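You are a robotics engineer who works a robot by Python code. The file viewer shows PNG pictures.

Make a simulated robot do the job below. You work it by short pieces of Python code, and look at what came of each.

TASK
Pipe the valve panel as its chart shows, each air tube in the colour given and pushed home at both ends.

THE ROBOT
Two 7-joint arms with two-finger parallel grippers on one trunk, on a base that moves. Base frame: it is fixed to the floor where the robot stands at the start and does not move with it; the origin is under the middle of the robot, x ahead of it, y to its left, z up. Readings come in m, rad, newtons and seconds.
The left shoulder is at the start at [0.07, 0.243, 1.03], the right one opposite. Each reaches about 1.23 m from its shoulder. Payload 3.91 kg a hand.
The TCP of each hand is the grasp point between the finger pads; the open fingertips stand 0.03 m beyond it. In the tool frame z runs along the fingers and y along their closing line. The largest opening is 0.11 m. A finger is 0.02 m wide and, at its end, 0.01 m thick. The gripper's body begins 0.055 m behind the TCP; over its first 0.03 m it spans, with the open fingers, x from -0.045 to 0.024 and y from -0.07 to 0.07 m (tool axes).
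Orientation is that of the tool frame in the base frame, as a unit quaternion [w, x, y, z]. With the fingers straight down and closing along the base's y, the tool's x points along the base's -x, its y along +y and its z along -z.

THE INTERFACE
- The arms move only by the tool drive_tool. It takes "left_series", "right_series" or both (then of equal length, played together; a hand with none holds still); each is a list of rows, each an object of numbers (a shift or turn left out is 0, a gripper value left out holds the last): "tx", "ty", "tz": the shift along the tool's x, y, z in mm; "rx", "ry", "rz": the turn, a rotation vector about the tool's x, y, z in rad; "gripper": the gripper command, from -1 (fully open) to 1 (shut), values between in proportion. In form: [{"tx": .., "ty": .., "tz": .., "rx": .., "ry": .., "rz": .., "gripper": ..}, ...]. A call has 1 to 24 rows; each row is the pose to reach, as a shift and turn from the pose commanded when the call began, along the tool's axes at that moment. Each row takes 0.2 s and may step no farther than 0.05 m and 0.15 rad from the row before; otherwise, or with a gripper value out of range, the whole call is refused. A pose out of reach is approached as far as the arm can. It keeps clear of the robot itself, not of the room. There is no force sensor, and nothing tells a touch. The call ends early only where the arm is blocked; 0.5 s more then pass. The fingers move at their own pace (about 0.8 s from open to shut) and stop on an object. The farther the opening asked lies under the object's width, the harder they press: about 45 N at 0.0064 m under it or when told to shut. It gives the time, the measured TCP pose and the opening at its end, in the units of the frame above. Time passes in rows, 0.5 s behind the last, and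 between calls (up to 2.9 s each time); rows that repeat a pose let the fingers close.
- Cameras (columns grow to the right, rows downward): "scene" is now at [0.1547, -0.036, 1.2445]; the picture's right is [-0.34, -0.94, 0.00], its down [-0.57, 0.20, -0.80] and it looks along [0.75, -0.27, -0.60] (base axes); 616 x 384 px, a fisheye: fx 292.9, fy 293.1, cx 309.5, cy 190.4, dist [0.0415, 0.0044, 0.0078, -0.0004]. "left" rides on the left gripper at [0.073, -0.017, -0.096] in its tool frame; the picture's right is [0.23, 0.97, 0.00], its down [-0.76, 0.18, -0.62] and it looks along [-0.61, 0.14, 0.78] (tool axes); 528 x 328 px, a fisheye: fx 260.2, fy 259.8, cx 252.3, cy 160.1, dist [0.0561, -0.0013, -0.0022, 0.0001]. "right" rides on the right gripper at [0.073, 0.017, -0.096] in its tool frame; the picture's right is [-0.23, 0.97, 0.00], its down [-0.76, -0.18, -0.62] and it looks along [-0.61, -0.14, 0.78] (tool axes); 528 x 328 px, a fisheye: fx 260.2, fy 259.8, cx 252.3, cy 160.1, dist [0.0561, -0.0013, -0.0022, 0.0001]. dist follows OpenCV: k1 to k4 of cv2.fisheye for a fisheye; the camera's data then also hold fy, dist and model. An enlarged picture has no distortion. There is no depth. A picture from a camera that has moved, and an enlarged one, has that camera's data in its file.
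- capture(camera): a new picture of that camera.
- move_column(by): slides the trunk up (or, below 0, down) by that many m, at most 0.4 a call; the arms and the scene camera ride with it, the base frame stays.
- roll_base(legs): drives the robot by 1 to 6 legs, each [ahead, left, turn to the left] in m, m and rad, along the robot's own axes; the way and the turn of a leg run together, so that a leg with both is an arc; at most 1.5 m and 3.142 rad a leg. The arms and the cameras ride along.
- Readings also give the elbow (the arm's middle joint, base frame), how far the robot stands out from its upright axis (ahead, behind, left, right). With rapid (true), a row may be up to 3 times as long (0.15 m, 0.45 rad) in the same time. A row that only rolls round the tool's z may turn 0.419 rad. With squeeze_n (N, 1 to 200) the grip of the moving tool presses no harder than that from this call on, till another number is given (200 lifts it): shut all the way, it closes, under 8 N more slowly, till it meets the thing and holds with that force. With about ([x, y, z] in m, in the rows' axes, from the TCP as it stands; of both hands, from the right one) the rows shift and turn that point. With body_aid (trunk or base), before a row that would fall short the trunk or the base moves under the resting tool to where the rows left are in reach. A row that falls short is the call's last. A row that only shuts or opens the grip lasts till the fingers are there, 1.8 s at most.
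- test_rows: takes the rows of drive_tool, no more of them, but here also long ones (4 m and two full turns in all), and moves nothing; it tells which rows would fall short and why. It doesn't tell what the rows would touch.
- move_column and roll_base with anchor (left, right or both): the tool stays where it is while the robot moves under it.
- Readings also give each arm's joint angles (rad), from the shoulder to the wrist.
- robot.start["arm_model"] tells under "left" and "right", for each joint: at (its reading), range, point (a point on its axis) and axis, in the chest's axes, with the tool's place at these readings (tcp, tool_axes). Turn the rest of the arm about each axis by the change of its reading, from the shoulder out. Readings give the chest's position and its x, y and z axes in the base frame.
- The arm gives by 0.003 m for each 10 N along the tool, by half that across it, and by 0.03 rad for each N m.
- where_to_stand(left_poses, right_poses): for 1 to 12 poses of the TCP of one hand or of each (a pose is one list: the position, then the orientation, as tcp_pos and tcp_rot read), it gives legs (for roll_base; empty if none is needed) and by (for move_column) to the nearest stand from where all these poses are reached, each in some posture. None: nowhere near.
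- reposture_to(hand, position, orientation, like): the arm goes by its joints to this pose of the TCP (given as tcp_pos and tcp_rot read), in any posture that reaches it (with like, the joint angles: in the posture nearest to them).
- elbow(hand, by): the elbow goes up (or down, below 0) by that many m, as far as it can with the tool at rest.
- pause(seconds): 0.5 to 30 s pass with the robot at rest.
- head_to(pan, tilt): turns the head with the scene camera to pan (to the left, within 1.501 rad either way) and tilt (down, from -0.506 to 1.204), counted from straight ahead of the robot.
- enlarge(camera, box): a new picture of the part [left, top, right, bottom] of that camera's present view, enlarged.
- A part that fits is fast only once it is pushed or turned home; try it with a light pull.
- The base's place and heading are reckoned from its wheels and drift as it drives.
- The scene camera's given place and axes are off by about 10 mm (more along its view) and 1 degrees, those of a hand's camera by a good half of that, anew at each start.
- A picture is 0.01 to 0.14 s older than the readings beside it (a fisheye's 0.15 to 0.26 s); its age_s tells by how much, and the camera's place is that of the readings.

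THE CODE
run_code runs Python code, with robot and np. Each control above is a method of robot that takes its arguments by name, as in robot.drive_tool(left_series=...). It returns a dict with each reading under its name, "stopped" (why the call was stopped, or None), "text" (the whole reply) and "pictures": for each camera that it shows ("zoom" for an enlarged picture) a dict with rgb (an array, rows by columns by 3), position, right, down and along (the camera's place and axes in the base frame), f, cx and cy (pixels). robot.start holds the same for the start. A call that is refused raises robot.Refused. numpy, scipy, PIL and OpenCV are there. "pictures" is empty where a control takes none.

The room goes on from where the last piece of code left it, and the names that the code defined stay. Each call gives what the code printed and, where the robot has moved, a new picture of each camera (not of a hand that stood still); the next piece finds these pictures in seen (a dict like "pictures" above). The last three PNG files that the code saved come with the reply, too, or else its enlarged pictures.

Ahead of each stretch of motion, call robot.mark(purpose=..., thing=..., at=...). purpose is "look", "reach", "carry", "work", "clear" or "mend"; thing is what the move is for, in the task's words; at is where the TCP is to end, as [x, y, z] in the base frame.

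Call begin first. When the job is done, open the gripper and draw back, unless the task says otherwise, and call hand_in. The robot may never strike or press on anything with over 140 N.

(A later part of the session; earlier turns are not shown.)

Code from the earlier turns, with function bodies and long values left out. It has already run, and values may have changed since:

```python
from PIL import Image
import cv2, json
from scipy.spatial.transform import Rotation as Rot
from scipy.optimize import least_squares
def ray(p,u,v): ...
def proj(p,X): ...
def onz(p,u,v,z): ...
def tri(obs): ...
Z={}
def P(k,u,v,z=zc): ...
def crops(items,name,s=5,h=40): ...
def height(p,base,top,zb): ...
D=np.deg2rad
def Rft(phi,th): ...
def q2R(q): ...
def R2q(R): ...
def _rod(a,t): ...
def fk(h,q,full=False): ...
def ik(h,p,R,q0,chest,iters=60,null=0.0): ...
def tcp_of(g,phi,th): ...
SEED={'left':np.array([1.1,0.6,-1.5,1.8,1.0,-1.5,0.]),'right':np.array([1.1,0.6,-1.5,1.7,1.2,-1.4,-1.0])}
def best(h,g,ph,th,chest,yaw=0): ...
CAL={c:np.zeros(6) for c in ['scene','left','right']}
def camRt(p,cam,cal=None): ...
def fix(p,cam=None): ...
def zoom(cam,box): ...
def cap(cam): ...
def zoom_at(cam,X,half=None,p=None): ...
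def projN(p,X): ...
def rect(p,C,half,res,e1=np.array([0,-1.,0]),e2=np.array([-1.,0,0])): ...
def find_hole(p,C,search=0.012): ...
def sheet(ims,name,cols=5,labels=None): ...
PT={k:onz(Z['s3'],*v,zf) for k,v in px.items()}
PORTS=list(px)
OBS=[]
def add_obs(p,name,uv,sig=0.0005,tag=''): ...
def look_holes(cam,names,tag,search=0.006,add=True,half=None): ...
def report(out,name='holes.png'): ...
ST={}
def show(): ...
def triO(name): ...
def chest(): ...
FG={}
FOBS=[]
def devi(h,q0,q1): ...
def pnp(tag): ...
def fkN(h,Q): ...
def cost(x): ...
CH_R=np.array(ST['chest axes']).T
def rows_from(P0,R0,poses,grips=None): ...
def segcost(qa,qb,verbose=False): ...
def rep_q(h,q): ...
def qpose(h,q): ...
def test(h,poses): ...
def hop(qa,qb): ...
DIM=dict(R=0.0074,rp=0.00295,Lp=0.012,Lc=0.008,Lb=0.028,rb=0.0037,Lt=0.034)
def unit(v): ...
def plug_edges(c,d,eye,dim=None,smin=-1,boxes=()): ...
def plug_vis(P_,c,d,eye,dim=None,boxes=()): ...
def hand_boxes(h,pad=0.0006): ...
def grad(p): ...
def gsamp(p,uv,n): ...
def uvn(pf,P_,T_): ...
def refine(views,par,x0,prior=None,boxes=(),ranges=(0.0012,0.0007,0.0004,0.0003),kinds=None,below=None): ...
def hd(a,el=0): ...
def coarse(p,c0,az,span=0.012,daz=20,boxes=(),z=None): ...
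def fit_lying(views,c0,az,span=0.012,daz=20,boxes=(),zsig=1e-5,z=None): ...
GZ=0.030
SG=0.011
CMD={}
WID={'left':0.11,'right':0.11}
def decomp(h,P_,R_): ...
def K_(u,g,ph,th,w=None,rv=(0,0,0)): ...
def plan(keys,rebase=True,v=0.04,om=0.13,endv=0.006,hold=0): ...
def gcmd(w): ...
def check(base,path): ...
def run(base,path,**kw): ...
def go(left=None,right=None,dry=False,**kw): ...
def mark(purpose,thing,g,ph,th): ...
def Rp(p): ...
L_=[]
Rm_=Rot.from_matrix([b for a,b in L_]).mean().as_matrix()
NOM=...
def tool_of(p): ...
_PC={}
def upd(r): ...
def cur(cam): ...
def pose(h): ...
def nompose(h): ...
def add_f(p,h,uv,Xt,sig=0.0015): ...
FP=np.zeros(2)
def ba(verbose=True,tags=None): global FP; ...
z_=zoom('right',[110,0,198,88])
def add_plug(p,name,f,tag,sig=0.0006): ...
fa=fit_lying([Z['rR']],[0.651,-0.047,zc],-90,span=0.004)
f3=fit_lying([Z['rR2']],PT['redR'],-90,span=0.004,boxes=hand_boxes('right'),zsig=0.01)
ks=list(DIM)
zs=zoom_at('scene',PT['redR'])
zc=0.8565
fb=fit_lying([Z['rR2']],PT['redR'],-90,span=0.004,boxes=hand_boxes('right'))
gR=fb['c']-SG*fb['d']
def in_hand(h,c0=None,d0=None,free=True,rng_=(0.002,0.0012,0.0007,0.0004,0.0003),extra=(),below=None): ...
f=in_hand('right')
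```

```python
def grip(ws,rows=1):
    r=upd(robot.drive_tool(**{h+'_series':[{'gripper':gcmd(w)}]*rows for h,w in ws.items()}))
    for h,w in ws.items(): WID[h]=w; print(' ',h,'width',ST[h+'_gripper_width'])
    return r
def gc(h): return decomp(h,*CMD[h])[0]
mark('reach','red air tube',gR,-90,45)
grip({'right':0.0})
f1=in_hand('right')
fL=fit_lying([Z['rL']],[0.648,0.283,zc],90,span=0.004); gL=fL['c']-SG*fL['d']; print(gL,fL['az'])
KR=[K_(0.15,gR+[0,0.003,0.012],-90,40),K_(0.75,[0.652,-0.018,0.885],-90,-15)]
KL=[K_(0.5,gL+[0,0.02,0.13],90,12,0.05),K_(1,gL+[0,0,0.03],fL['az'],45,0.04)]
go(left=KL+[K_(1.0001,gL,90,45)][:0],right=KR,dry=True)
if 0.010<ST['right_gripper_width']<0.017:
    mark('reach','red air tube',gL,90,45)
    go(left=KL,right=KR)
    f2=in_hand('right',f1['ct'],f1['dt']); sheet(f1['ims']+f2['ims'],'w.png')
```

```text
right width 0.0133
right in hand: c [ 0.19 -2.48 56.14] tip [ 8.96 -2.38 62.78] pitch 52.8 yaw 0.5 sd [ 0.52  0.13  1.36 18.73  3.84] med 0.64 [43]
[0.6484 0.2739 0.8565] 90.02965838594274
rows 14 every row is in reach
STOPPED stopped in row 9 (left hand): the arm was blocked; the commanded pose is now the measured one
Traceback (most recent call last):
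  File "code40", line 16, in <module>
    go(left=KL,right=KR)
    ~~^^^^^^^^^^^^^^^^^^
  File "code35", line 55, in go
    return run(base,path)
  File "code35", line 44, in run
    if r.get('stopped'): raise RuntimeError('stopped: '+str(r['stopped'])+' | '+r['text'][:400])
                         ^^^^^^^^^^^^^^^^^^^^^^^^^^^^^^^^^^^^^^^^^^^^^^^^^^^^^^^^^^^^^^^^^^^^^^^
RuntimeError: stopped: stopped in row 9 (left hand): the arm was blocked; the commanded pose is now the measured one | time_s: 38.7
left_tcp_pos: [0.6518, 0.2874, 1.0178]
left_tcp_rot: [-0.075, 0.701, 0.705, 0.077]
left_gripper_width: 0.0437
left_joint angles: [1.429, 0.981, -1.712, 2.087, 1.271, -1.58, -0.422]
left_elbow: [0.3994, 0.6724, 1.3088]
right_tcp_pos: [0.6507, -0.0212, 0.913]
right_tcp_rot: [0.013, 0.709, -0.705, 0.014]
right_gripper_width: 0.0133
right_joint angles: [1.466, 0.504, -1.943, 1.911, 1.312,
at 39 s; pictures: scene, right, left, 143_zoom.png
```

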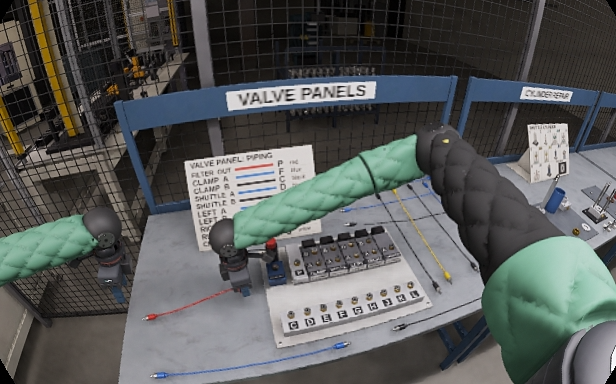

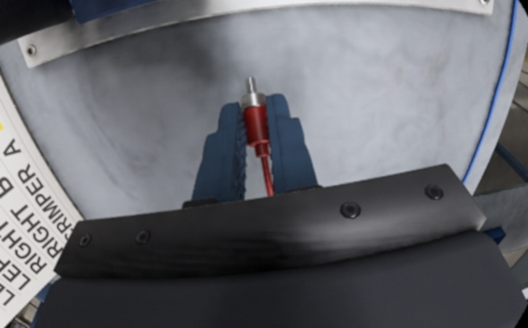

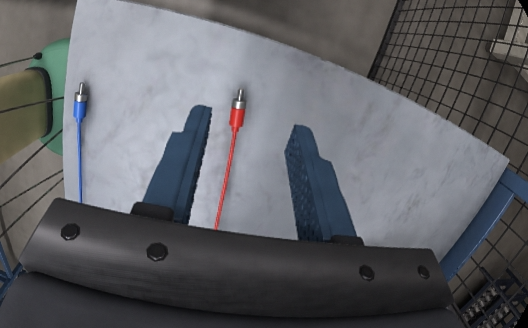

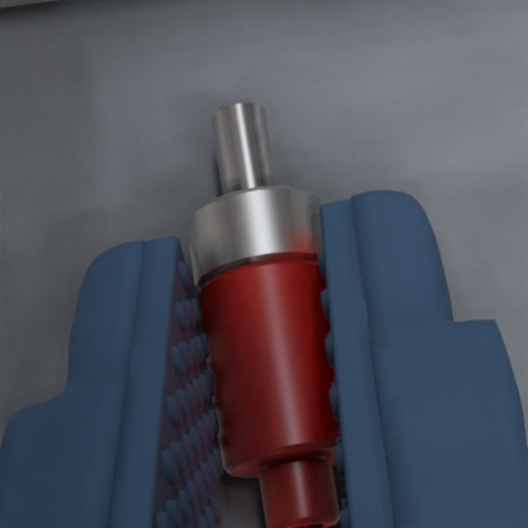

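```python
show(); print(ST['stands out'])
robot.mark(purpose='look',thing='left arm',at=[float(x) for x in pose('left')[0]])
r=upd(robot.head_to(pan=0.85,tilt=0.45))
```

```text
left tcp [0.6508 0.2883 1.0167] g [0.6508 0.2947 0.9874] w 0.0437 q [ 1.43  0.98 -1.71  2.09  1.27 -1.58 -0.42] elb [0.4  0.67 1.31]
right tcp [ 0.6503 -0.0207  0.9129] g [ 0.6503 -0.0218  0.8829] w 0.0133 q [ 1.47  0.5  -1.94  1.91  1.31 -1.24 -0.1 ] elb [ 0.55 -0.47  1.3 ]
t 38.7 chest [0.0138, 0.0033, 1.3599] base [0.002, 0.0002, 0.001] head [-0.342, 0.635]
[0.707, 0.27, 0.757, 0.559]
at 41 s; pictures: scene
```

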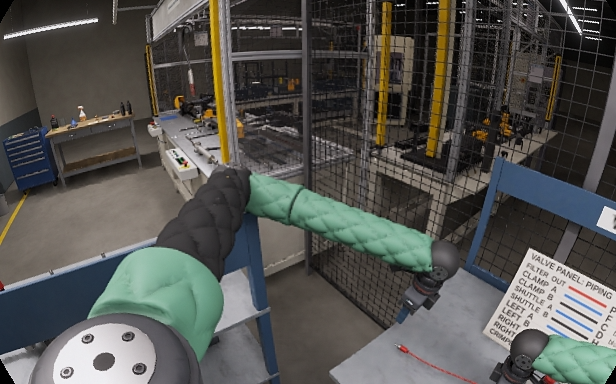

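```python
Z['k1']=zoom('scene',[160,150,340,330]); Z['k2']=zoom('scene',[0,180,300,384])
S=fix(cur('scene')); 
print('elbow px',proj(S,ST['left_elbow']))
for uv in [(258,215),(272,380),(0,282),(150,242),(100,252)]:
    o_,d_=ray(S,*uv); print(uv,[(o_+d_*(y-o_[1])/d_[1]).round(2) for y in (0.6,0.7,0.8,0.9)])
Z['k3']=zoom('left',[0,0,200,200])
```

```text
elbow px [227.0284 186.6698]
(258, 215) [array([0.43, 0.6 , 1.25]), array([0.49, 0.7 , 1.18]), array([0.54, 0.8 , 1.12]), array([0.6 , 0.9 , 1.05])]
(272, 380) [array([0.39, 0.6 , 0.53]), array([0.44, 0.7 , 0.32]), array([0.49, 0.8 , 0.12]), array([ 0.54,  0.9 , -0.09])]
(0, 282) [array([-0.11,  0.6 ,  1.32]), array([-0.16,  0.7 ,  1.26]), array([-0.21,  0.8 ,  1.21]), array([-0.25,  0.9 ,  1.15])]
(150, 242) [array([0.18, 0.6 , 1.28]), array([0.19, 0.7 , 1.22]), array([0.2 , 0.8 , 1.16]), array([0.21, 0.9 , 1.1 ])]
(100, 252) [array([0.09, 0.6 , 1.3 ]), array([0.08, 0.7 , 1.24]), array([0.06, 0.8 , 1.19]), array([0.05, 0.9 , 1.13])]
at 41 s; pictures: 153_zoom.png, 154_zoom.png, 156_zoom.png
```

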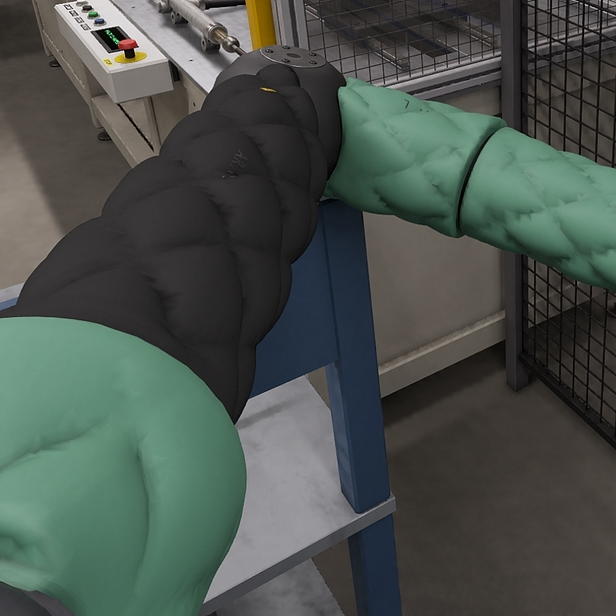

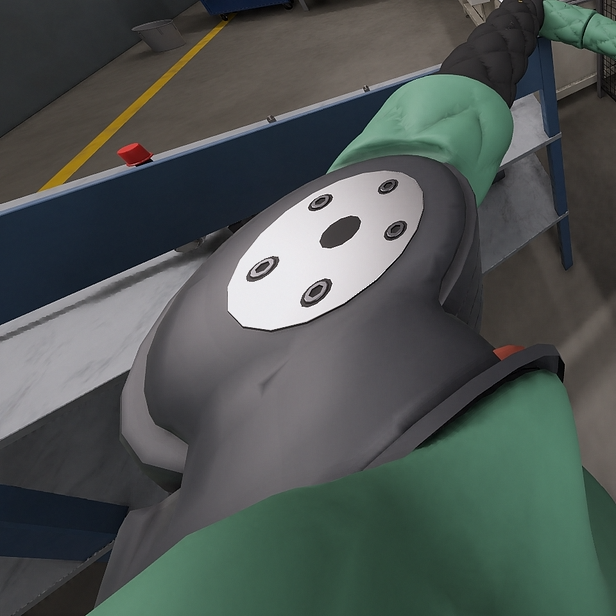

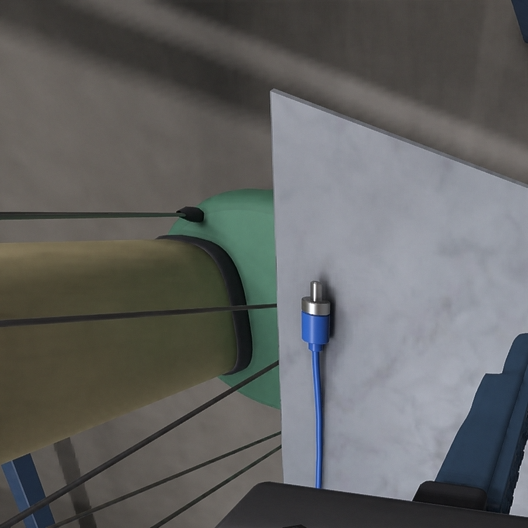

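```python
foot=onz(fix(Z['k2']),568,269,0); print('foot',foot)
print('bench corner at z .85',onz(fix(Z['k1']),395,498,0.85), 'post base',onz(fix(Z['k1']),375,508,0.85),onz(fix(Z['k1']),355,514,0.85))
print('post top',height(fix(Z['k1']),(390,497),(363,205),0.85))
print('edge',[onz(fix(Z['k1']),*uv,0.85) for uv in [(200,603),(300,548)]])
for z in (1.2,1.25,1.3): print(z,[onz(fix(Z['k2']),*uv,z).round(3) for uv in [(0,212),(200,152),(440,72)]])
def swivel(h,g,ph,th,ch=None,q=None):
    ch=chest() if ch is None else ch; p,R=tcp_of(g,ph,th); q,e,m,pts=ik(h,p,R,SEED[h] if q is None else q,ch,40,0.6); out=[]
    for sg in(1,-1):
        qq=q.copy()
        for k in range(25):
            T,RT,P_,A_=fk(h,qq,True); J=np.vstack([np.cross(A_,T-P_).T,A_.T]); nv=np.linalg.svd(J)[2][-1]
            dz=(np.cross(A_[:3],P_[3]-P_[:3]).T@nv[:3])[2]
            if k==0: prev=nv*np.sign(dz)*sg
            nv=nv*np.sign(nv@prev); prev=nv
            qq,e,m,pts=ik(h,p,R,qq+0.2*nv,ch,10)
            if e>1e-3 or m<0.05: break
            out.append((sg*(k+1),round(m,2),pts[3].round(2),qq.round(2)))
    return sorted(out,key=lambda a:a[0])
for nm,g,ph,th in [('now',[0.6508,0.2947,0.9874],90,12),('red',gL,90,45),('blueF',[0.475,0.25,zc],84,45),('FO',[0.70,-0.12,0.915],120,-45)]:
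    print(nm); [print('  ',*a) for a in swivel('left',g,ph,th) if a[0]>-2 and a[0]%2==1]
Image.fromarray(np.zeros((8,8,3),np.uint8)).save('n.png')
```

```text
foot [0.4418 0.6718 0.    ]
bench corner at z .85 [0.4701 0.6641 0.85  ] post base [0.4475 0.6673 0.85  ] [0.4281 0.6746 0.85  ]
post top (array([0.4669, 0.6687, 0.85  ]), np.float64(1.2044214190137807))
edge [array([0.2682, 0.6846, 0.85  ]), array([0.3662, 0.6759, 0.85  ])]
1.2 [array([-0.313,  0.779,  1.2  ]), array([-0.141,  0.747,  1.2  ]), array([0.204, 0.716, 1.2  ])]
1.25 [array([-0.255,  0.691,  1.25 ]), array([-0.105,  0.663,  1.25 ]), array([0.196, 0.636, 1.25 ])]
1.3 [array([-0.197,  0.603,  1.3  ]), array([-0.069,  0.579,  1.3  ]), array([0.188, 0.556, 1.3  ])]
now
   -1 0.37 [0.4  0.67 1.27] [ 1.31  0.98 -1.58  2.07  1.24 -1.64 -0.46]
   1 0.45 [0.42 0.67 1.34] [ 1.54  0.96 -1.86  2.07  1.31 -1.5  -0.42]
   3 0.43 [0.43 0.65 1.41] [ 1.76  0.9  -2.14  2.07  1.39 -1.35 -0.39]
   5 0.17 [0.46 0.61 1.48] [ 1.96  0.79 -2.4   2.07  1.48 -1.17 -0.36]
red
   -1 0.13 [0.52 0.54 1.25] [ 1.35  0.63 -2.    1.86  1.05 -1.88 -0.21]
   1 0.3 [0.55 0.5  1.32] [ 1.53  0.54 -2.24  1.86  1.2  -1.71 -0.13]
   3 0.09 [0.58 0.44 1.39] [ 1.69  0.4  -2.47  1.86  1.34 -1.51 -0.06]
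blueF
   -1 0.09 [0.52 0.54 1.24] [ 1.35  0.62 -2.16  2.2   1.03 -1.92  0.09]
   1 0.19 [0.56 0.48 1.32] [ 1.53  0.49 -2.38  2.2   1.15 -1.73  0.2 ]
FO
   -1 0.6 [0.4  0.46 0.98] [ 0.68  0.46 -1.08  1.91  0.73 -1.02  0.13]
   1 0.6 [0.46 0.49 1.06] [ 0.88  0.52 -1.33  1.91  0.75 -0.88  0.32]
   3 0.6 [0.5  0.5  1.14] [ 1.09  0.55 -1.58  1.91  0.74 -0.75  0.51]
   5 0.6 [0.54 0.49 1.21] [ 1.28  0.52 -1.81  1.91  0.69 -0.63  0.73]
   7 0.55 [0.57 0.46 1.29] [ 1.45  0.47 -2.02  1.91  0.58 -0.53  0.98]
   9 0.38 [0.59 0.43 1.35] [ 1.59  0.4  -2.19  1.91  0.43 -0.45  1.26]
   11 0.25 [0.6  0.39 1.4 ] [ 1.69  0.32 -2.32  1.91  0.24 -0.41  1.56]
   13 0.14 [0.6  0.35 1.44] [ 1.77  0.24 -2.43  1.91  0.04 -0.39  1.86]
at 41 s; pictures: n.png
```

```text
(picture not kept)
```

```python
def Rz(a): return Rot.from_euler('z',a,degrees=True).as_matrix()
BOXES={ # centre, rotation, half sizes
'left frame':(np.array([-0.15,0.745,0.62]),Rz(-5.4),np.array([0.63,0.03,0.62])),
'bench':(np.array([0.722,-0.305,0.425]),Rz(-5.4),np.array([0.345,0.65,0.425])),
'back board':(np.array([1.08,-0.338,1.28]),Rz(-5.4),np.array([0.02,0.65,0.09])),
'back rail':(np.array([1.075,-0.338,0.87]),Rz(-5.4),np.array([0.015,0.65,0.02])),
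'post R':(np.array([1.015,-0.962,1.1]),Rz(-5.4),np.array([0.02,0.022,0.27])),
'post L':(np.array([1.135,0.285,1.1]),Rz(-5.4),np.array([0.02,0.022,0.27])),
'chart':(np.array([0.917,-0.113,0.982]),Rz(-5.2)@Rot.from_euler('y',30,degrees=True).as_matrix(),np.array([0.004,0.21,0.153])),
'panel':(np.array([0.605,-0.30,0.875]),Rz(-5.4),np.array([0.13,0.21,0.027])),
'tower':(np.array([0.757,-0.125,0.9]),np.eye(3),np.array([0.02,0.02,0.046]))}
def boxd(S,b):
    c,R_,hs=b; a=np.abs((S-c)@R_)-hs; return np.linalg.norm(np.maximum(a,0),axis=-1)+np.minimum(a.max(-1),0)
def arm_spheres(h,pts,P_,R_):
    S=[];r=[]
    for a,b,r0,r1,n in[(pts[2],pts[3],0.08,0.075,6),(pts[3],pts[5],0.075,0.05,9),(pts[5],P_-0.11*R_[:,2],0.055,0.045,3)]:
        for s in np.linspace(0,1,n): S.append(a+s*(b-a)); r.append(r0+s*(r1-r0))
    for y in(-0.05,0,0.05):
        for x in(-0.03,0.008): S.append(P_+R_@[x,y,-0.072]); r.append(0.02)
    S.append(P_+R_@(NOM[h][0]+[0.008,0,-0.01])); r.append(0.022)
    return np.array(S),np.array(r)
def sim(path,null=0.15,q0=None,ch=None,verbose=True):
    global CH_R
    CH_R=np.array(ST['chest axes']).T; ch=chest() if ch is None else ch
    q={h:np.array(ST[h+'_joint angles']) for h in['left','right']} if q0 is None else dict(q0); worst={}; n=len(next(iter(path.values())))
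    def rec(k,v,i):
        if k not in worst or v<worst[k][0]: worst[k]=(round(float(v),3),i)
    for i in range(n):
        SP={}
        for h in['left','right']:
            P_,R_=path[h][i][:2] if h in path else pose(h)
            q[h],e,m,pts=ik(h,P_,R_,q[h],ch,9,null if h in path else 0); SP[h]=arm_spheres(h,pts,P_,R_)
            if h in path:
                rec(h[0]+' margin',m if e<2e-3 else -e,i)
                for k,b in BOXES.items(): rec(h[0]+' '+k,(boxd(SP[h][0],b)-SP[h][1]).min(),i)
        rec('arms',(np.linalg.norm(SP['left'][0][:,None]-SP['right'][0][None],axis=2)-SP['left'][1][:,None]-SP['right'][1][None]).min(),i)
    out={k:v for k,v in worst.items() if v[0]<(0.2 if 'margin' in k else 0.06)}
    if verbose: print('  sim',n,out)
    return out,q
print(decomp('right',*pose('right')))
KR=[K_(0.5,[0.651,-0.018,0.885],-90,-15)]
KL=[K_(0.5,gL+[0,0.0,0.17],90,42,0.045),K_(1,gL+[0,0,0.03],fL['az'],45,0.04)]
b_,p_=go(left=KL,right=KR,dry=True)
for i in range(len(p_['left'])):
    o_,q_=sim({h:p_[h][:i+1] for h in p_},verbose=False); P_,R_=p_['left'][i][:2]; pts=ik('left',P_,R_,q_['left'],chest(),1)[3]; S_,r_=arm_spheres('left',pts,P_,R_)
    print(i,pts[3].round(2),round((boxd(S_,BOXES['left frame'])-r_).min(),3))
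sim(p_);
```

```text
(array([ 0.6512, -0.0215,  0.8816]), np.float64(-89.59317416732726), np.float64(2.205398229263485), array([ 0.    , -0.0002,  0.    ]))
rows 11 every row is in reach
0 [0.42 0.67 1.31] -0.008
1 [0.43 0.65 1.32] 0.001
2 [0.46 0.63 1.33] 0.017
3 [0.48 0.61 1.35] 0.04
4 [0.5  0.58 1.36] 0.072
5 [0.52 0.56 1.37] 0.089
6 [0.53 0.55 1.35] 0.093
7 [0.53 0.54 1.34] 0.093
8 [0.54 0.53 1.33] 0.092
9 [0.54 0.52 1.32] 0.091
10 [0.54 0.52 1.31] 0.09
  sim 11 {'l margin': (0.087, 4), 'l left frame': (-0.008, 0), 'r tower': (0.053, 5)}
at 41 s; pictures: scene
```

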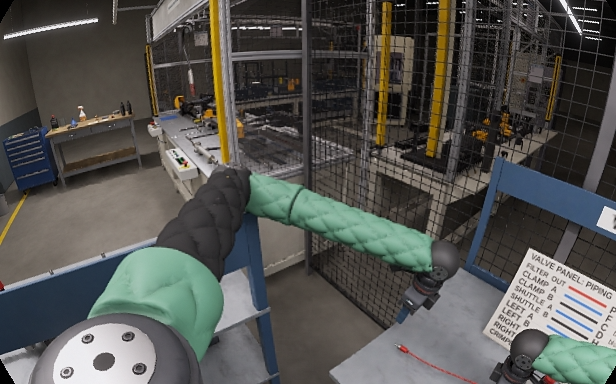

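```python
def go(left=None,right=None,dry=False,force=False,**kw):
    keys={h:k for h,k in [('left',left),('right',right)] if k}
    base,path=plan(keys,**kw); out,q=sim(path)
    bad={k:v for k,v in out.items() if v[0]<(0.0 if 'margin' in k or 'panel' in k or 'bench' in k else 0.01)}
    if dry: return base,path
    if bad and not force: raise RuntimeError('not run '+str(bad))
    ok,txt=check(base,path)
    if not ok: raise RuntimeError('not run '+txt)
    return run(base,path)
robot.mark(purpose='mend',thing='left elbow',at=[float(x) for x in pose('left')[0]])
upd(robot.elbow(hand='left',by=0.06)); print(ST['left_elbow'])
mark('reach','red air tube',gL,90,45)
upd(robot.head_to(pan=-0.2,tilt=0.95))
go(left=[K_(0.5,gL+[0,0.0,0.15],90,40,0.045),K_(1,gL+[0,0,0.03],fL['az'],45,0.04)],right=KR); show()
```

```text
[0.4134, 0.6636, 1.368]
  sim 10 {'l margin': (0.149, 4), 'l left frame': (0.038, 0), 'r tower': (0.053, 4)}
  left rows 10 err mm [ 0.2 -0.1 -0.4] mrad [ 2.  2. -3.] w 0.0407 q [ 1.53  0.6  -2.16  1.91  1.17 -1.79 -0.15]
  right rows 10 err mm [-0.1  0.3 -0.1] mrad [1. 1. 2.] w 0.0133 q [ 1.39  0.63 -1.86  1.95  1.32 -1.   -0.21]
left tcp [0.6487 0.2526 0.9073] g [0.6487 0.2739 0.8861] w 0.0407 q [ 1.53  0.6  -2.16  1.91  1.17 -1.79 -0.15] elb [0.53 0.52 1.32]
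right tcp [ 0.6509 -0.0254  0.9138] g [ 0.6509 -0.0177  0.8849] w 0.0133 q [ 1.39  0.63 -1.86  1.95  1.32 -1.   -0.21] elb [ 0.52 -0.53  1.27]
t 46.6 chest [0.0138, 0.0006, 1.3595] base [0.0019, 0.0001, 0.001] head [-0.201, 0.949]
at 47 s; pictures: scene, right, left
```

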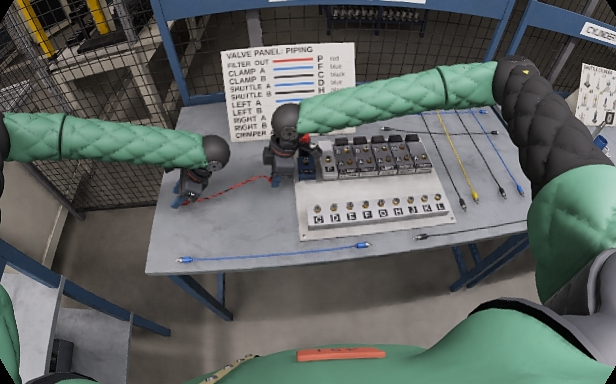

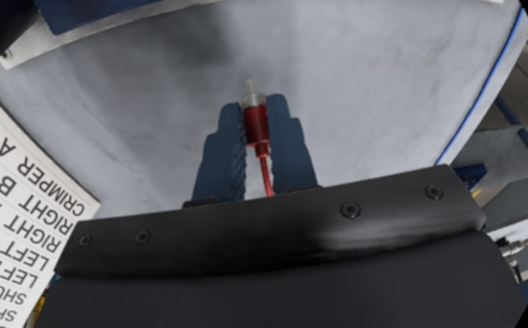

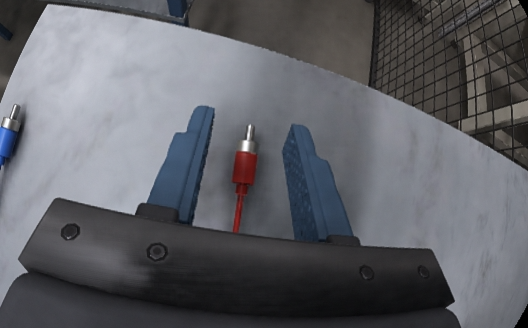

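```python
o=look_holes('scene',[n for n in PORTS if n!='FO'],'s3',search=0.004); print({n:((f['X']-PT[n])[:2]*1000).round(1).tolist() for n,f in o.items() if f['ok']})
L=cur('left'); c0=onz(fix(L),247,140,zc); print(c0)
Z['rL2']=zoom_at('left',c0-[0,0.008,0],half=48)
fL2=fit_lying([Z['rL2']],c0,90,span=0.005,boxes=hand_boxes('left')); print(fL2['c'],fL2['az'],fL2['med'])
f3=fit_lying([Z['rL2']],c0,90,span=0.005,boxes=hand_boxes('left'),zsig=0.01); print('size',f3['c'],f3['az'],f3['med'])
FG['l3']=zoom('left',[165,85,253,173]); FG['l4']=zoom('left',[255,105,343,193])
P0,R0=pose('left')
for k,sg in [('l3',-1),('l4',1)]: print(k,[projN(fix(FG[k]),P0+R0@np.array([x,sg*0.0214,0.03])) for x in (0.0096,-0.0096)])
sheet([f3['ims'][0],FG['l3']['rgb'],FG['l4']['rgb']],'w.png',3)
sheet([zoom('scene',[165,100,325,260])['rgb']],'w2.png')
```

```text
{'C': [-0.1, 0.2], 'D': [-0.0, 0.2], 'E': [0.0, 0.2], 'F': [-0.2, 0.1], 'G': [-0.3, 0.0], 'H': [-0.4, -0.0], 'J': [-0.4, -0.1], 'K': [-0.3, 0.1], 'L': [-0.3, 0.0], 'P': [-0.1, 0.1], 'clA': [-0.1, 0.0], 'clB': [0.1, 0.1], 'shA': [0.0, 0.1], 'shB': [0.1, 0.1], 'leA': [0.1, 0.2], 'leB': [0.0, 0.1], 'riA': [-0.2, 0.0], 'riB': [-0.2, -0.0], 'crA': [-0.3, -0.0]}
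[0.6508 0.2746 0.8565]
[0.6523 0.2733 0.8565] 90.66591072530613 0.5376543746176039
size [0.6522 0.2732 0.8572] 90.67048546142537 0.4410715338864357
l3 [array([308.081 , 153.5596]), array([281.4345, 325.8549])]
l4 [array([218.4043, 122.5171]), array([158.21  , 281.9099])]
at 47 s; pictures: w.png, w2.png
```

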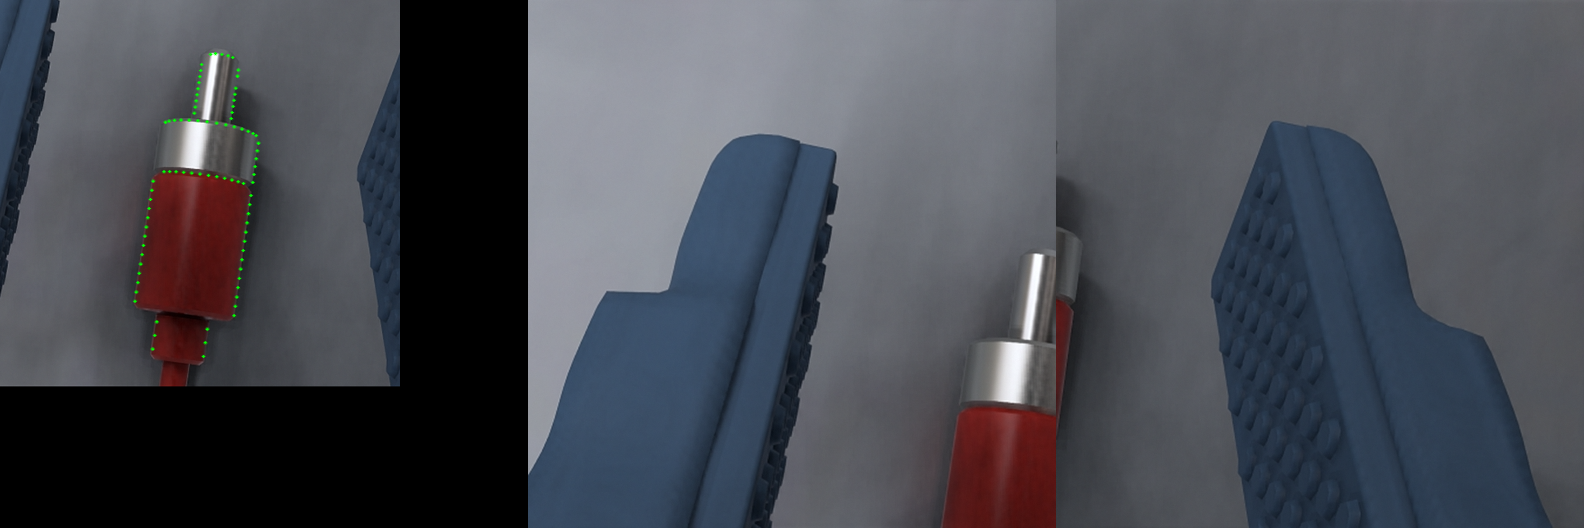

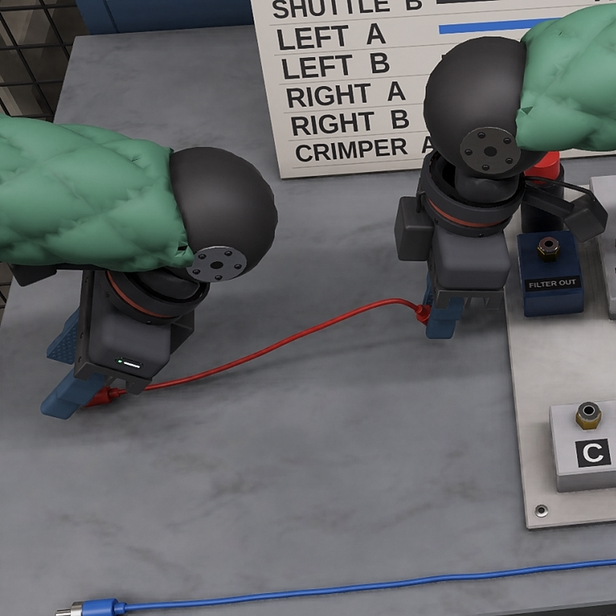

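```python
add_f(FG['l3'],'left',(308,151),(0.01,-0.0203,0.03)); add_f(FG['l4'],'left',(217,121),(0.01,0.0203,0.03)); add_f(FG['l4'],'left',(156,279),(-0.01,0.0203,0.03))
gL=fL2['c']-SG*fL2['d']
mark('reach','red air tube',gL,90,45)
go(left=[K_(1,gL,fL2['az'],45,0.032)],v=0.015,endv=0.004)
HOLD={}
fo=in_hand('left'); HOLD['left']=fo
if abs(fo['ct'][1])<0.004 and abs((fo['ct']-[0,0,GZ])@np.array([0.7071,0,-0.7071]))<0.002:
    grip({'left':0.0})
HOLD['right']=dict(ct=np.array([7.54,-0.02,36.27])/1000,dt=np.array([np.sin(D(44.5)),0,np.cos(D(44.5))]))
def held(h,ref,extra=(),sdep=0.0002,spitch=0.005,below=None,rng_=(0.001,0.0006,0.0004,0.0003)):
    P0,R0=pose(h); ct,dt=ref['ct'],ref['dt']; z=zoom_at(h,P0+R0@(ct-0.006*dt),half=44,p=cur(h)); a0=np.arctan2(dt[0],dt[2]); nt=np.array([dt[2],0,-dt[0]])
    def par(x): return P0+R0@x[:3],R0@np.array([np.sin(x[3])*np.cos(x[4]),np.sin(x[4]),np.cos(x[3])*np.cos(x[4])]),None
    f=refine([z,*extra],par,[ct[0],0,ct[2],a0,0],prior=lambda x:np.r_[(x[:3]-ct)@nt/sdep*5,(x[:3]-ct)@dt/0.003,x[1]/0.002,(x[3]-a0)/spitch*5,x[4]/0.02],boxes=hand_boxes(h,0.0002),ranges=rng_,kinds=[1,2,3,4,5,6,7],below=below)
    f['ct']=f['x'][:3]; f['dt']=R0.T@f['d']; f['z']=z; f['tipt']=f['ct']+DIM['Lp']*f['dt']
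    print(h,'held: c',(f['ct']*1000).round(2),'tip',(f['tipt']*1000).round(2),'pitch %.1f yaw %.1f'%tuple(np.rad2deg(f['x'][3:])),'med %.2f'%f['med'],f['n'])
    return f
a=held('left',HOLD['left']); b=held('right',HOLD['right']); sheet(fo['ims']+a['ims']+b['ims'],'w.png')
```

```text
sim 5 {'l bench': (0.037, 4), 'arms': (0.049, 4)}
  left rows 5 err mm [-0.3 -1.3  0.4] mrad [ 1. -3. -3.] w 0.0319 q [ 1.5   0.56 -2.17  1.87  1.17 -1.77 -0.12]
left in hand: c [ 5.33  1.09 39.53] tip [11.96  1.21 48.31] pitch 37.1 yaw 0.6 sd [0.11 0.03 0.19 5.88 1.2 ] med 0.42 [83]
left held: c [ 5.34  0.68 39.55] tip [11.98  0.5  48.32] pitch 37.1 yaw -0.9 med 0.87 [49]
right held: c [ 8.13  0.17 36.89] tip [15.83  0.24 44.75] pitch 44.4 yaw 0.4 med 0.26 [36]
at 48 s; pictures: scene, left, w.png
```

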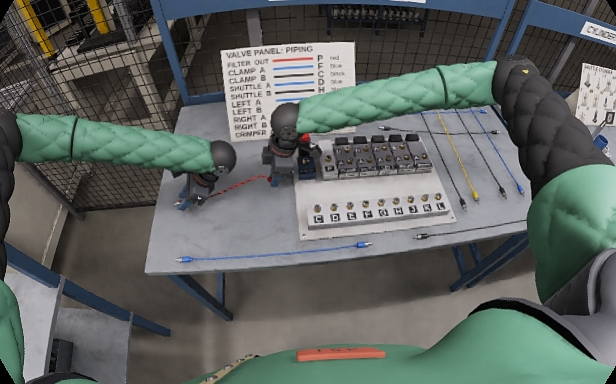

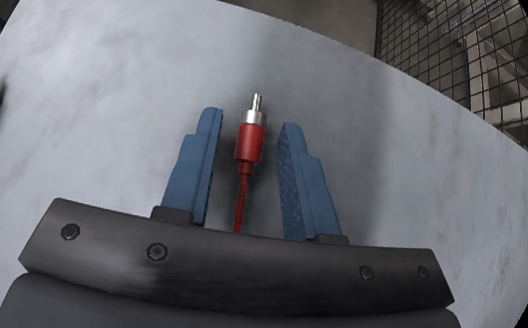

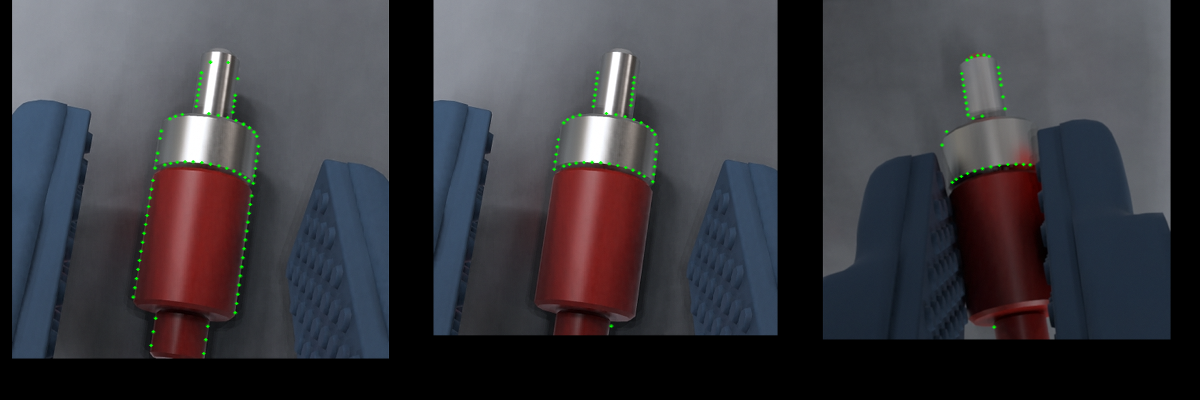

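```python
z=fo['z']
def overlay(p,c,d,S=2.0,dim=None,half=0.027,dots=True):
    pf=fix(p) if not p.get('fixed') else p; ce=projN(pf,c-0.011*d); hw=half*pf['f']/((c-pf['position'])@pf['along']); n=int(200*S); s=n/hw
    im=cv2.warpAffine(p['rgb'],np.array([[s,0,n-s*ce[0]],[0,s,n-s*ce[1]]]),(2*n,2*n),flags=cv2.INTER_CUBIC)
    if dots:
        P_,T_,K=plug_edges(c,d,pf['position'],dim)
        for u in projN(pf,P_): cv2.circle(im,tuple(int(8*t) for t in (s*(u-ce)+n)),8,(0,255,0),-1,cv2.LINE_AA,3)
    return im
f=fit_lying([z],fL2['c'],90.6,span=0.003,daz=2.5,boxes=hand_boxes('left'),zsig=0.01); P0,R0=pose('left'); print(f['c'],f['med'],R0.T@(f['c']-P0)*1000)
ks=list(DIM)
f2=refine([z],lambda x:(np.r_[x[:2],f['c'][2]],hd(x[2]),dict(zip(ks,x[3:]))),[*f['c'][:2],D(f['az']),*DIM.values()],prior=lambda x:(x[3:]-np.array(list(DIM.values())))/0.001,boxes=hand_boxes('left'))
print(dict(zip(ks,(f2['x'][3:]*1000).round(2).tolist())),f2['med'])
sheet([overlay(z,f['c'],f['d'])],'w.png')
```

```text
[0.6529 0.2715 0.8562] 0.688481535794518 [ 6.8367  0.7565 37.8523]
{'R': 7.37, 'rp': 1.49, 'Lp': 11.69, 'Lc': 8.21, 'Lb': 28.7, 'rb': 3.97, 'Lt': 34.7} 0.3821858740163342
at 48 s; pictures: w.png
```

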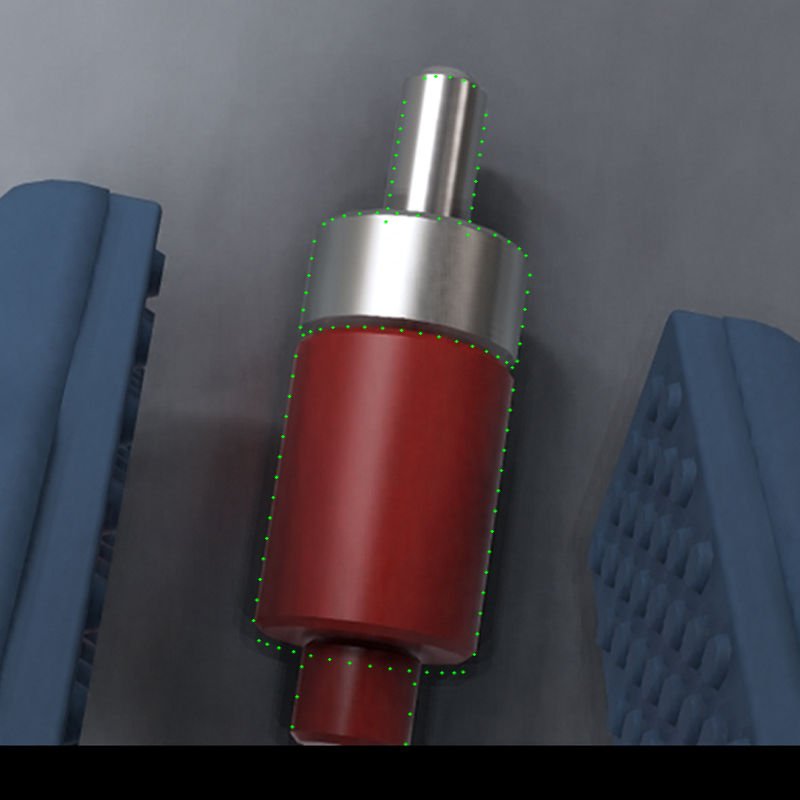

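```python
DIM.update(Lb=0.028,Lp=0.0115,Lt=0.034,rb=0.0039,Lc=0.008)
def lying_in_hand(h,zsig=0.01):
    P0,R0=pose(h); dt=np.array([0.7071,0,0.7071]); c0=P0+R0@(np.array([0,0,GZ])+SG*dt); d0=R0@dt
    z=zoom_at(h,c0-0.008*d0,half=48,p=cur(h))
    f=fit_lying([z],c0,np.rad2deg(np.arctan2(d0[1],d0[0])),span=0.004,daz=5,boxes=hand_boxes(h),zsig=zsig,z=c0[2])
    f['ct']=R0.T@(f['c']-P0); f['dt']=R0.T@f['d']; f['z']=z
    f['off']=np.array([(f['ct']-[0,0,GZ])@dt-SG,f['ct'][1],(f['ct']-[0,0,GZ])@np.array([-0.7071,0,0.7071])])
    print(h,'lying: c',(f['ct']*1000).round(2),'along/side/below',(f['off']*1000).round(2),'dt',f['dt'].round(3),'med %.2f'%f['med'],f['c']); return f
HOLD['left']=lying_in_hand('left')
mark('reach','red air tube',gL,90,45)
grip({'left':0.0})
a=held('left',HOLD['left'])
hovL=PT['FO']+[0,0,0.05]; hovR=PT['P']+[0,0,0.05]
KL=[K_(0.15,gL+[0,-0.005,0.025],90,38),K_(0.6,[0.68,0.06,1.02],98,-25),K_(0.85,hovL+[0,0.01,0.04],103,-45),K_(1,hovL,103,-45)]
KR=[K_(0.15,[0.652,-0.025,0.915],-90,-20),K_(0.6,[0.68,-0.14,1.02],-100,-45),K_(0.85,hovR+[0,0,0.04],-106,-45),K_(1,hovR,-106,-45)]
if 0.010<ST['left_gripper_width']<0.017:
    mark('carry','red air tube',hovR,-106,-45)
    go(left=KL,right=KR,v=0.03,om=0.11); show()
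sheet(a['ims']+[zoom_at('scene',PT['P']+[0,0.03,0.05],half=70)['rgb']],'w.png')
```

```text
left lying: c [ 6.56  0.96 39.34] along/side/below [0.24 0.96 1.97] dt [ 0.706 -0.007  0.708] med 0.79 [0.6531 0.2723 0.8549]
  left width 0.0134
left held: c [ 7.11  0.37 39.9 ] tip [15.24  0.46 48.04] pitch 45.0 yaw 0.4 med 0.33 [35]
  sim 21 {'l left frame': (-0.024, 11), 'l bench': (0.049, 0), 'r tower': (0.056, 0), 'arms': (0.057, 0)}
Traceback (most recent call last):
  File "code49", line 19, in <module>
    go(left=KL,right=KR,v=0.03,om=0.11); show()
    ~~^^^^^^^^^^^^^^^^^^^^^^^^^^^^^^^^^
  File "code45", line 7, in go
    if bad and not force: raise RuntimeError('not run '+str(bad))
                          ^^^^^^^^^^^^^^^^^^^^^^^^^^^^^^^^^^^^^^^
RuntimeError: not run {'l left frame': (-0.024, 11)}
at 49 s; pictures: scene, left, 188_zoom.png, 191_zoom.png
```

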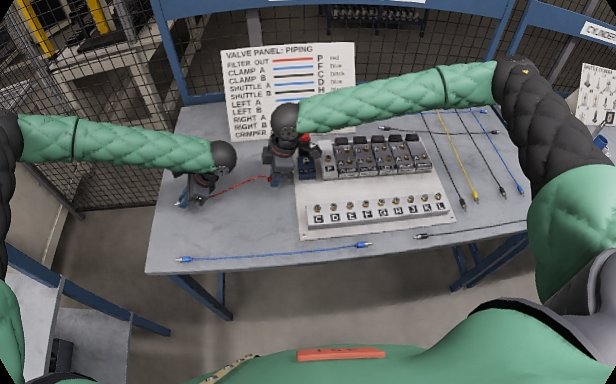

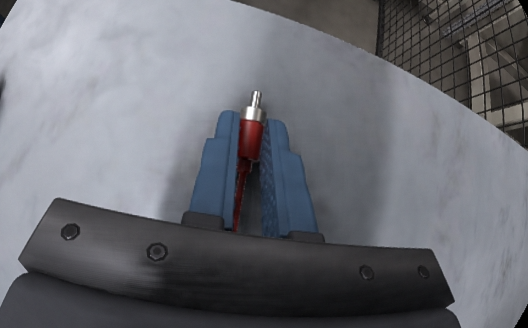

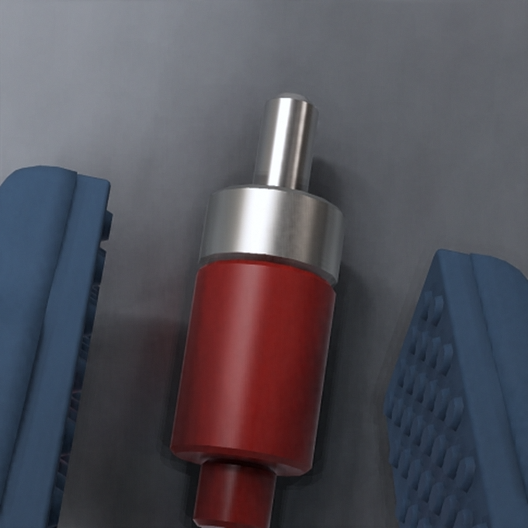

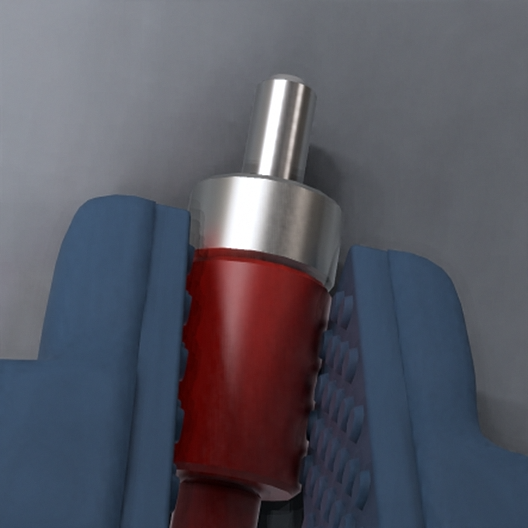

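```python
HOLD['left']=a; HOLD['right']=b
KL=[K_(0.15,gL+[0,-0.02,0.025],90,40),K_(0.5,[0.675,0.09,1.0],95,5),K_(0.85,hovL+[0,0.015,0.05],103,-42),K_(1,hovL,103,-45)]
KR=[K_(0.15,[0.652,-0.035,0.93],-90,-20),K_(0.5,[0.68,-0.15,1.02],-100,-42),K_(0.85,hovR+[0,0,0.05],-106,-45),K_(1,hovR,-106,-45)]
mark('carry','red air tube',hovR,-106,-45)
go(left=KL,right=KR,v=0.03,om=0.11); show()
sheet([zoom_at('scene',PT['P']+[0,0.03,0.05],half=60)['rgb']],'w.png')
```

```text
sim 21 {'l left frame': (0.057, 13), 'l bench': (0.043, 0), 'r tower': (0.056, 0), 'arms': (0.051, 0)}
  left rows 21 err mm [-2.6  1.   1.4] mrad [ 0.  1. -1.] w 0.0134 q [ 1.18  0.58 -1.58  1.89  1.19 -0.68 -0.01]
  right rows 21 err mm [ 0.3  0.1 -1.1] mrad [-1. -3.  2.] w 0.0133 q [ 1.25  1.08 -1.68  1.98  1.7  -0.56 -0.62]
left tcp [ 0.6946 -0.0993  0.974 ] g [ 0.6993 -0.1199  0.9528] w 0.0134 q [ 1.18  0.58 -1.58  1.89  1.19 -0.68 -0.01] elb [0.51 0.51 1.18]
right tcp [ 0.6932 -0.2072  0.9715] g [ 0.6991 -0.1868  0.9503] w 0.0133 q [ 1.25  1.08 -1.68  1.98  1.7  -0.56 -0.62] elb [ 0.34 -0.7   1.27]
t 53.9 chest [0.0133, -0.0028, 1.3608] base [0.0019, 0.0001, 0.001] head [-0.201, 0.949]
at 54 s; pictures: scene, right, left, w.png
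```

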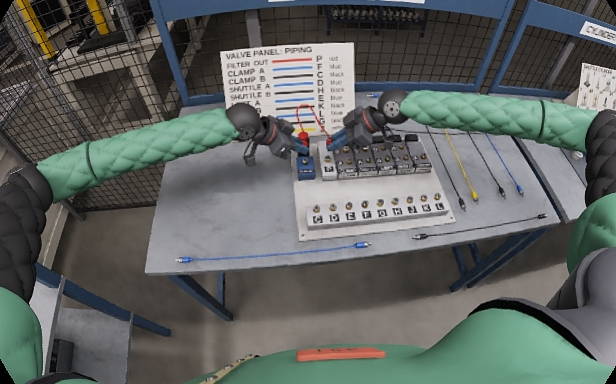

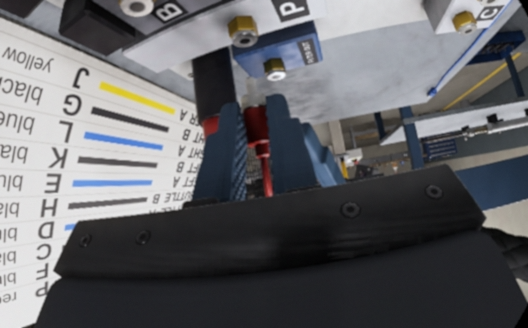

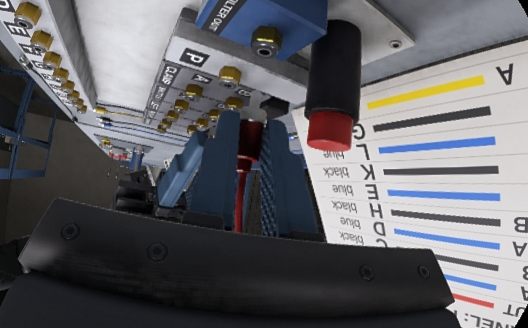

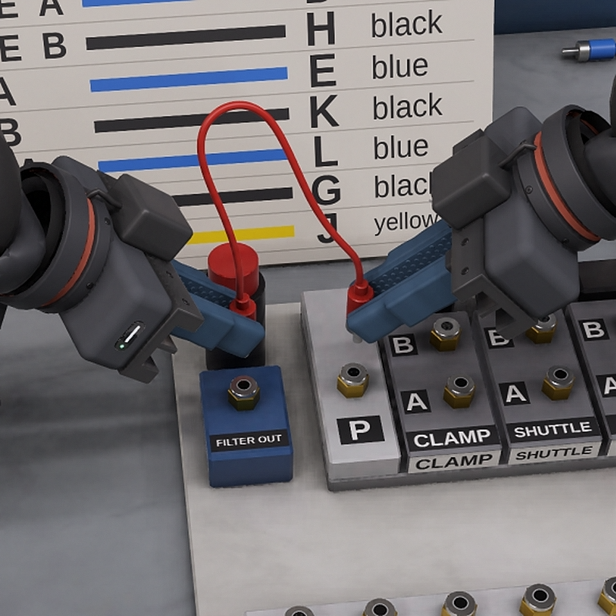

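```python
def gam(im,g=0.6): return (255*(im/255.)**g).astype(np.uint8)
oL=look_holes('left',['FO','P','clA','clB','shA','C','D','E','F'],'l4',search=0.005); oR=look_holes('right',['FO','P','clB','C'],'r4',search=0.005)
oS=look_holes('scene',['FO','P','clA','shA','leA','riA','crA','C','E','G','J','L'],'s4',search=0.004)
report({**{'l'+k:v for k,v in oL.items()},}.__class__({k:v for k,v in oL.items()}),'h1.png'); report(oR,'h2.png')
def world_plug(h):
    P0,R0=pose(h); return P0+R0@HOLD[h]['ct'],R0@HOLD[h]['dt']
ims=[]
for h,n in [('left','FO'),('right','P')]:
    c,d=world_plug(h); print(h,c,d)
    Z['v'+h]=zoom_at(h,(c+PT[n])/2,half=62,p=cur(h)); ims.append(gam(Z['v'+h]['rgb']))
ims.append(zoom_at('scene',PT['P']+[0,0.03,0.03])['rgb'][44:572,44:572])
sheet(ims,'w.png',3)
```

```text
FO [ 0.7004 -0.1217  0.9014] d [-1.6 -0.8] r 3.42 rms 0.05 sc 1.26 True
P [ 0.6975 -0.189   0.9015] d [-1.2 -2.1] r 3.43 rms 0.05 sc 0.99 True
clA [ 0.6767 -0.2505  0.9015] d [-1.3 -3.3] r 3.42 rms 0.06 sc 1.02 True
clB [ 0.7295 -0.2565  0.9016] d [ 5.6 -5. ] r 3.92 rms 0.68 sc 0.24 False
shA [ 0.6713 -0.312   0.9016] d [-1.3 -5.1] r 3.37 rms 0.09 sc 0.99 True
D [ 0.5311 -0.1615  0.9016] d [-2.2  0. ] r 3.32 rms 0.09 sc 1.08 True
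E [ 0.527  -0.2048  0.9015] d [-2.3 -0.4] r 3.24 rms 0.11 sc 1.04 True
F [ 0.5228 -0.2483  0.9015] d [-2.5 -1.1] r 3.15 rms 0.12 sc 1.00 True
FO [ 0.7019 -0.1194  0.9014] d [-0.1  1.5] r 3.79 rms 0.06 sc 0.54 False
P [ 0.6987 -0.1858  0.9015] d [-0.1  1.1] r 3.41 rms 0.06 sc 1.20 True
C [ 0.5364 -0.1173  0.9016] d [-0.9  1.3] r 3.33 rms 0.06 sc 0.76 True
left [ 0.7001 -0.1218  0.9407] [ 0.007  0.001 -1.   ]
right [ 0.6987 -0.1877  0.9397] [-0.0001  0.01   -0.9999]
at 54 s; pictures: h1.png, h2.png, w.png
```

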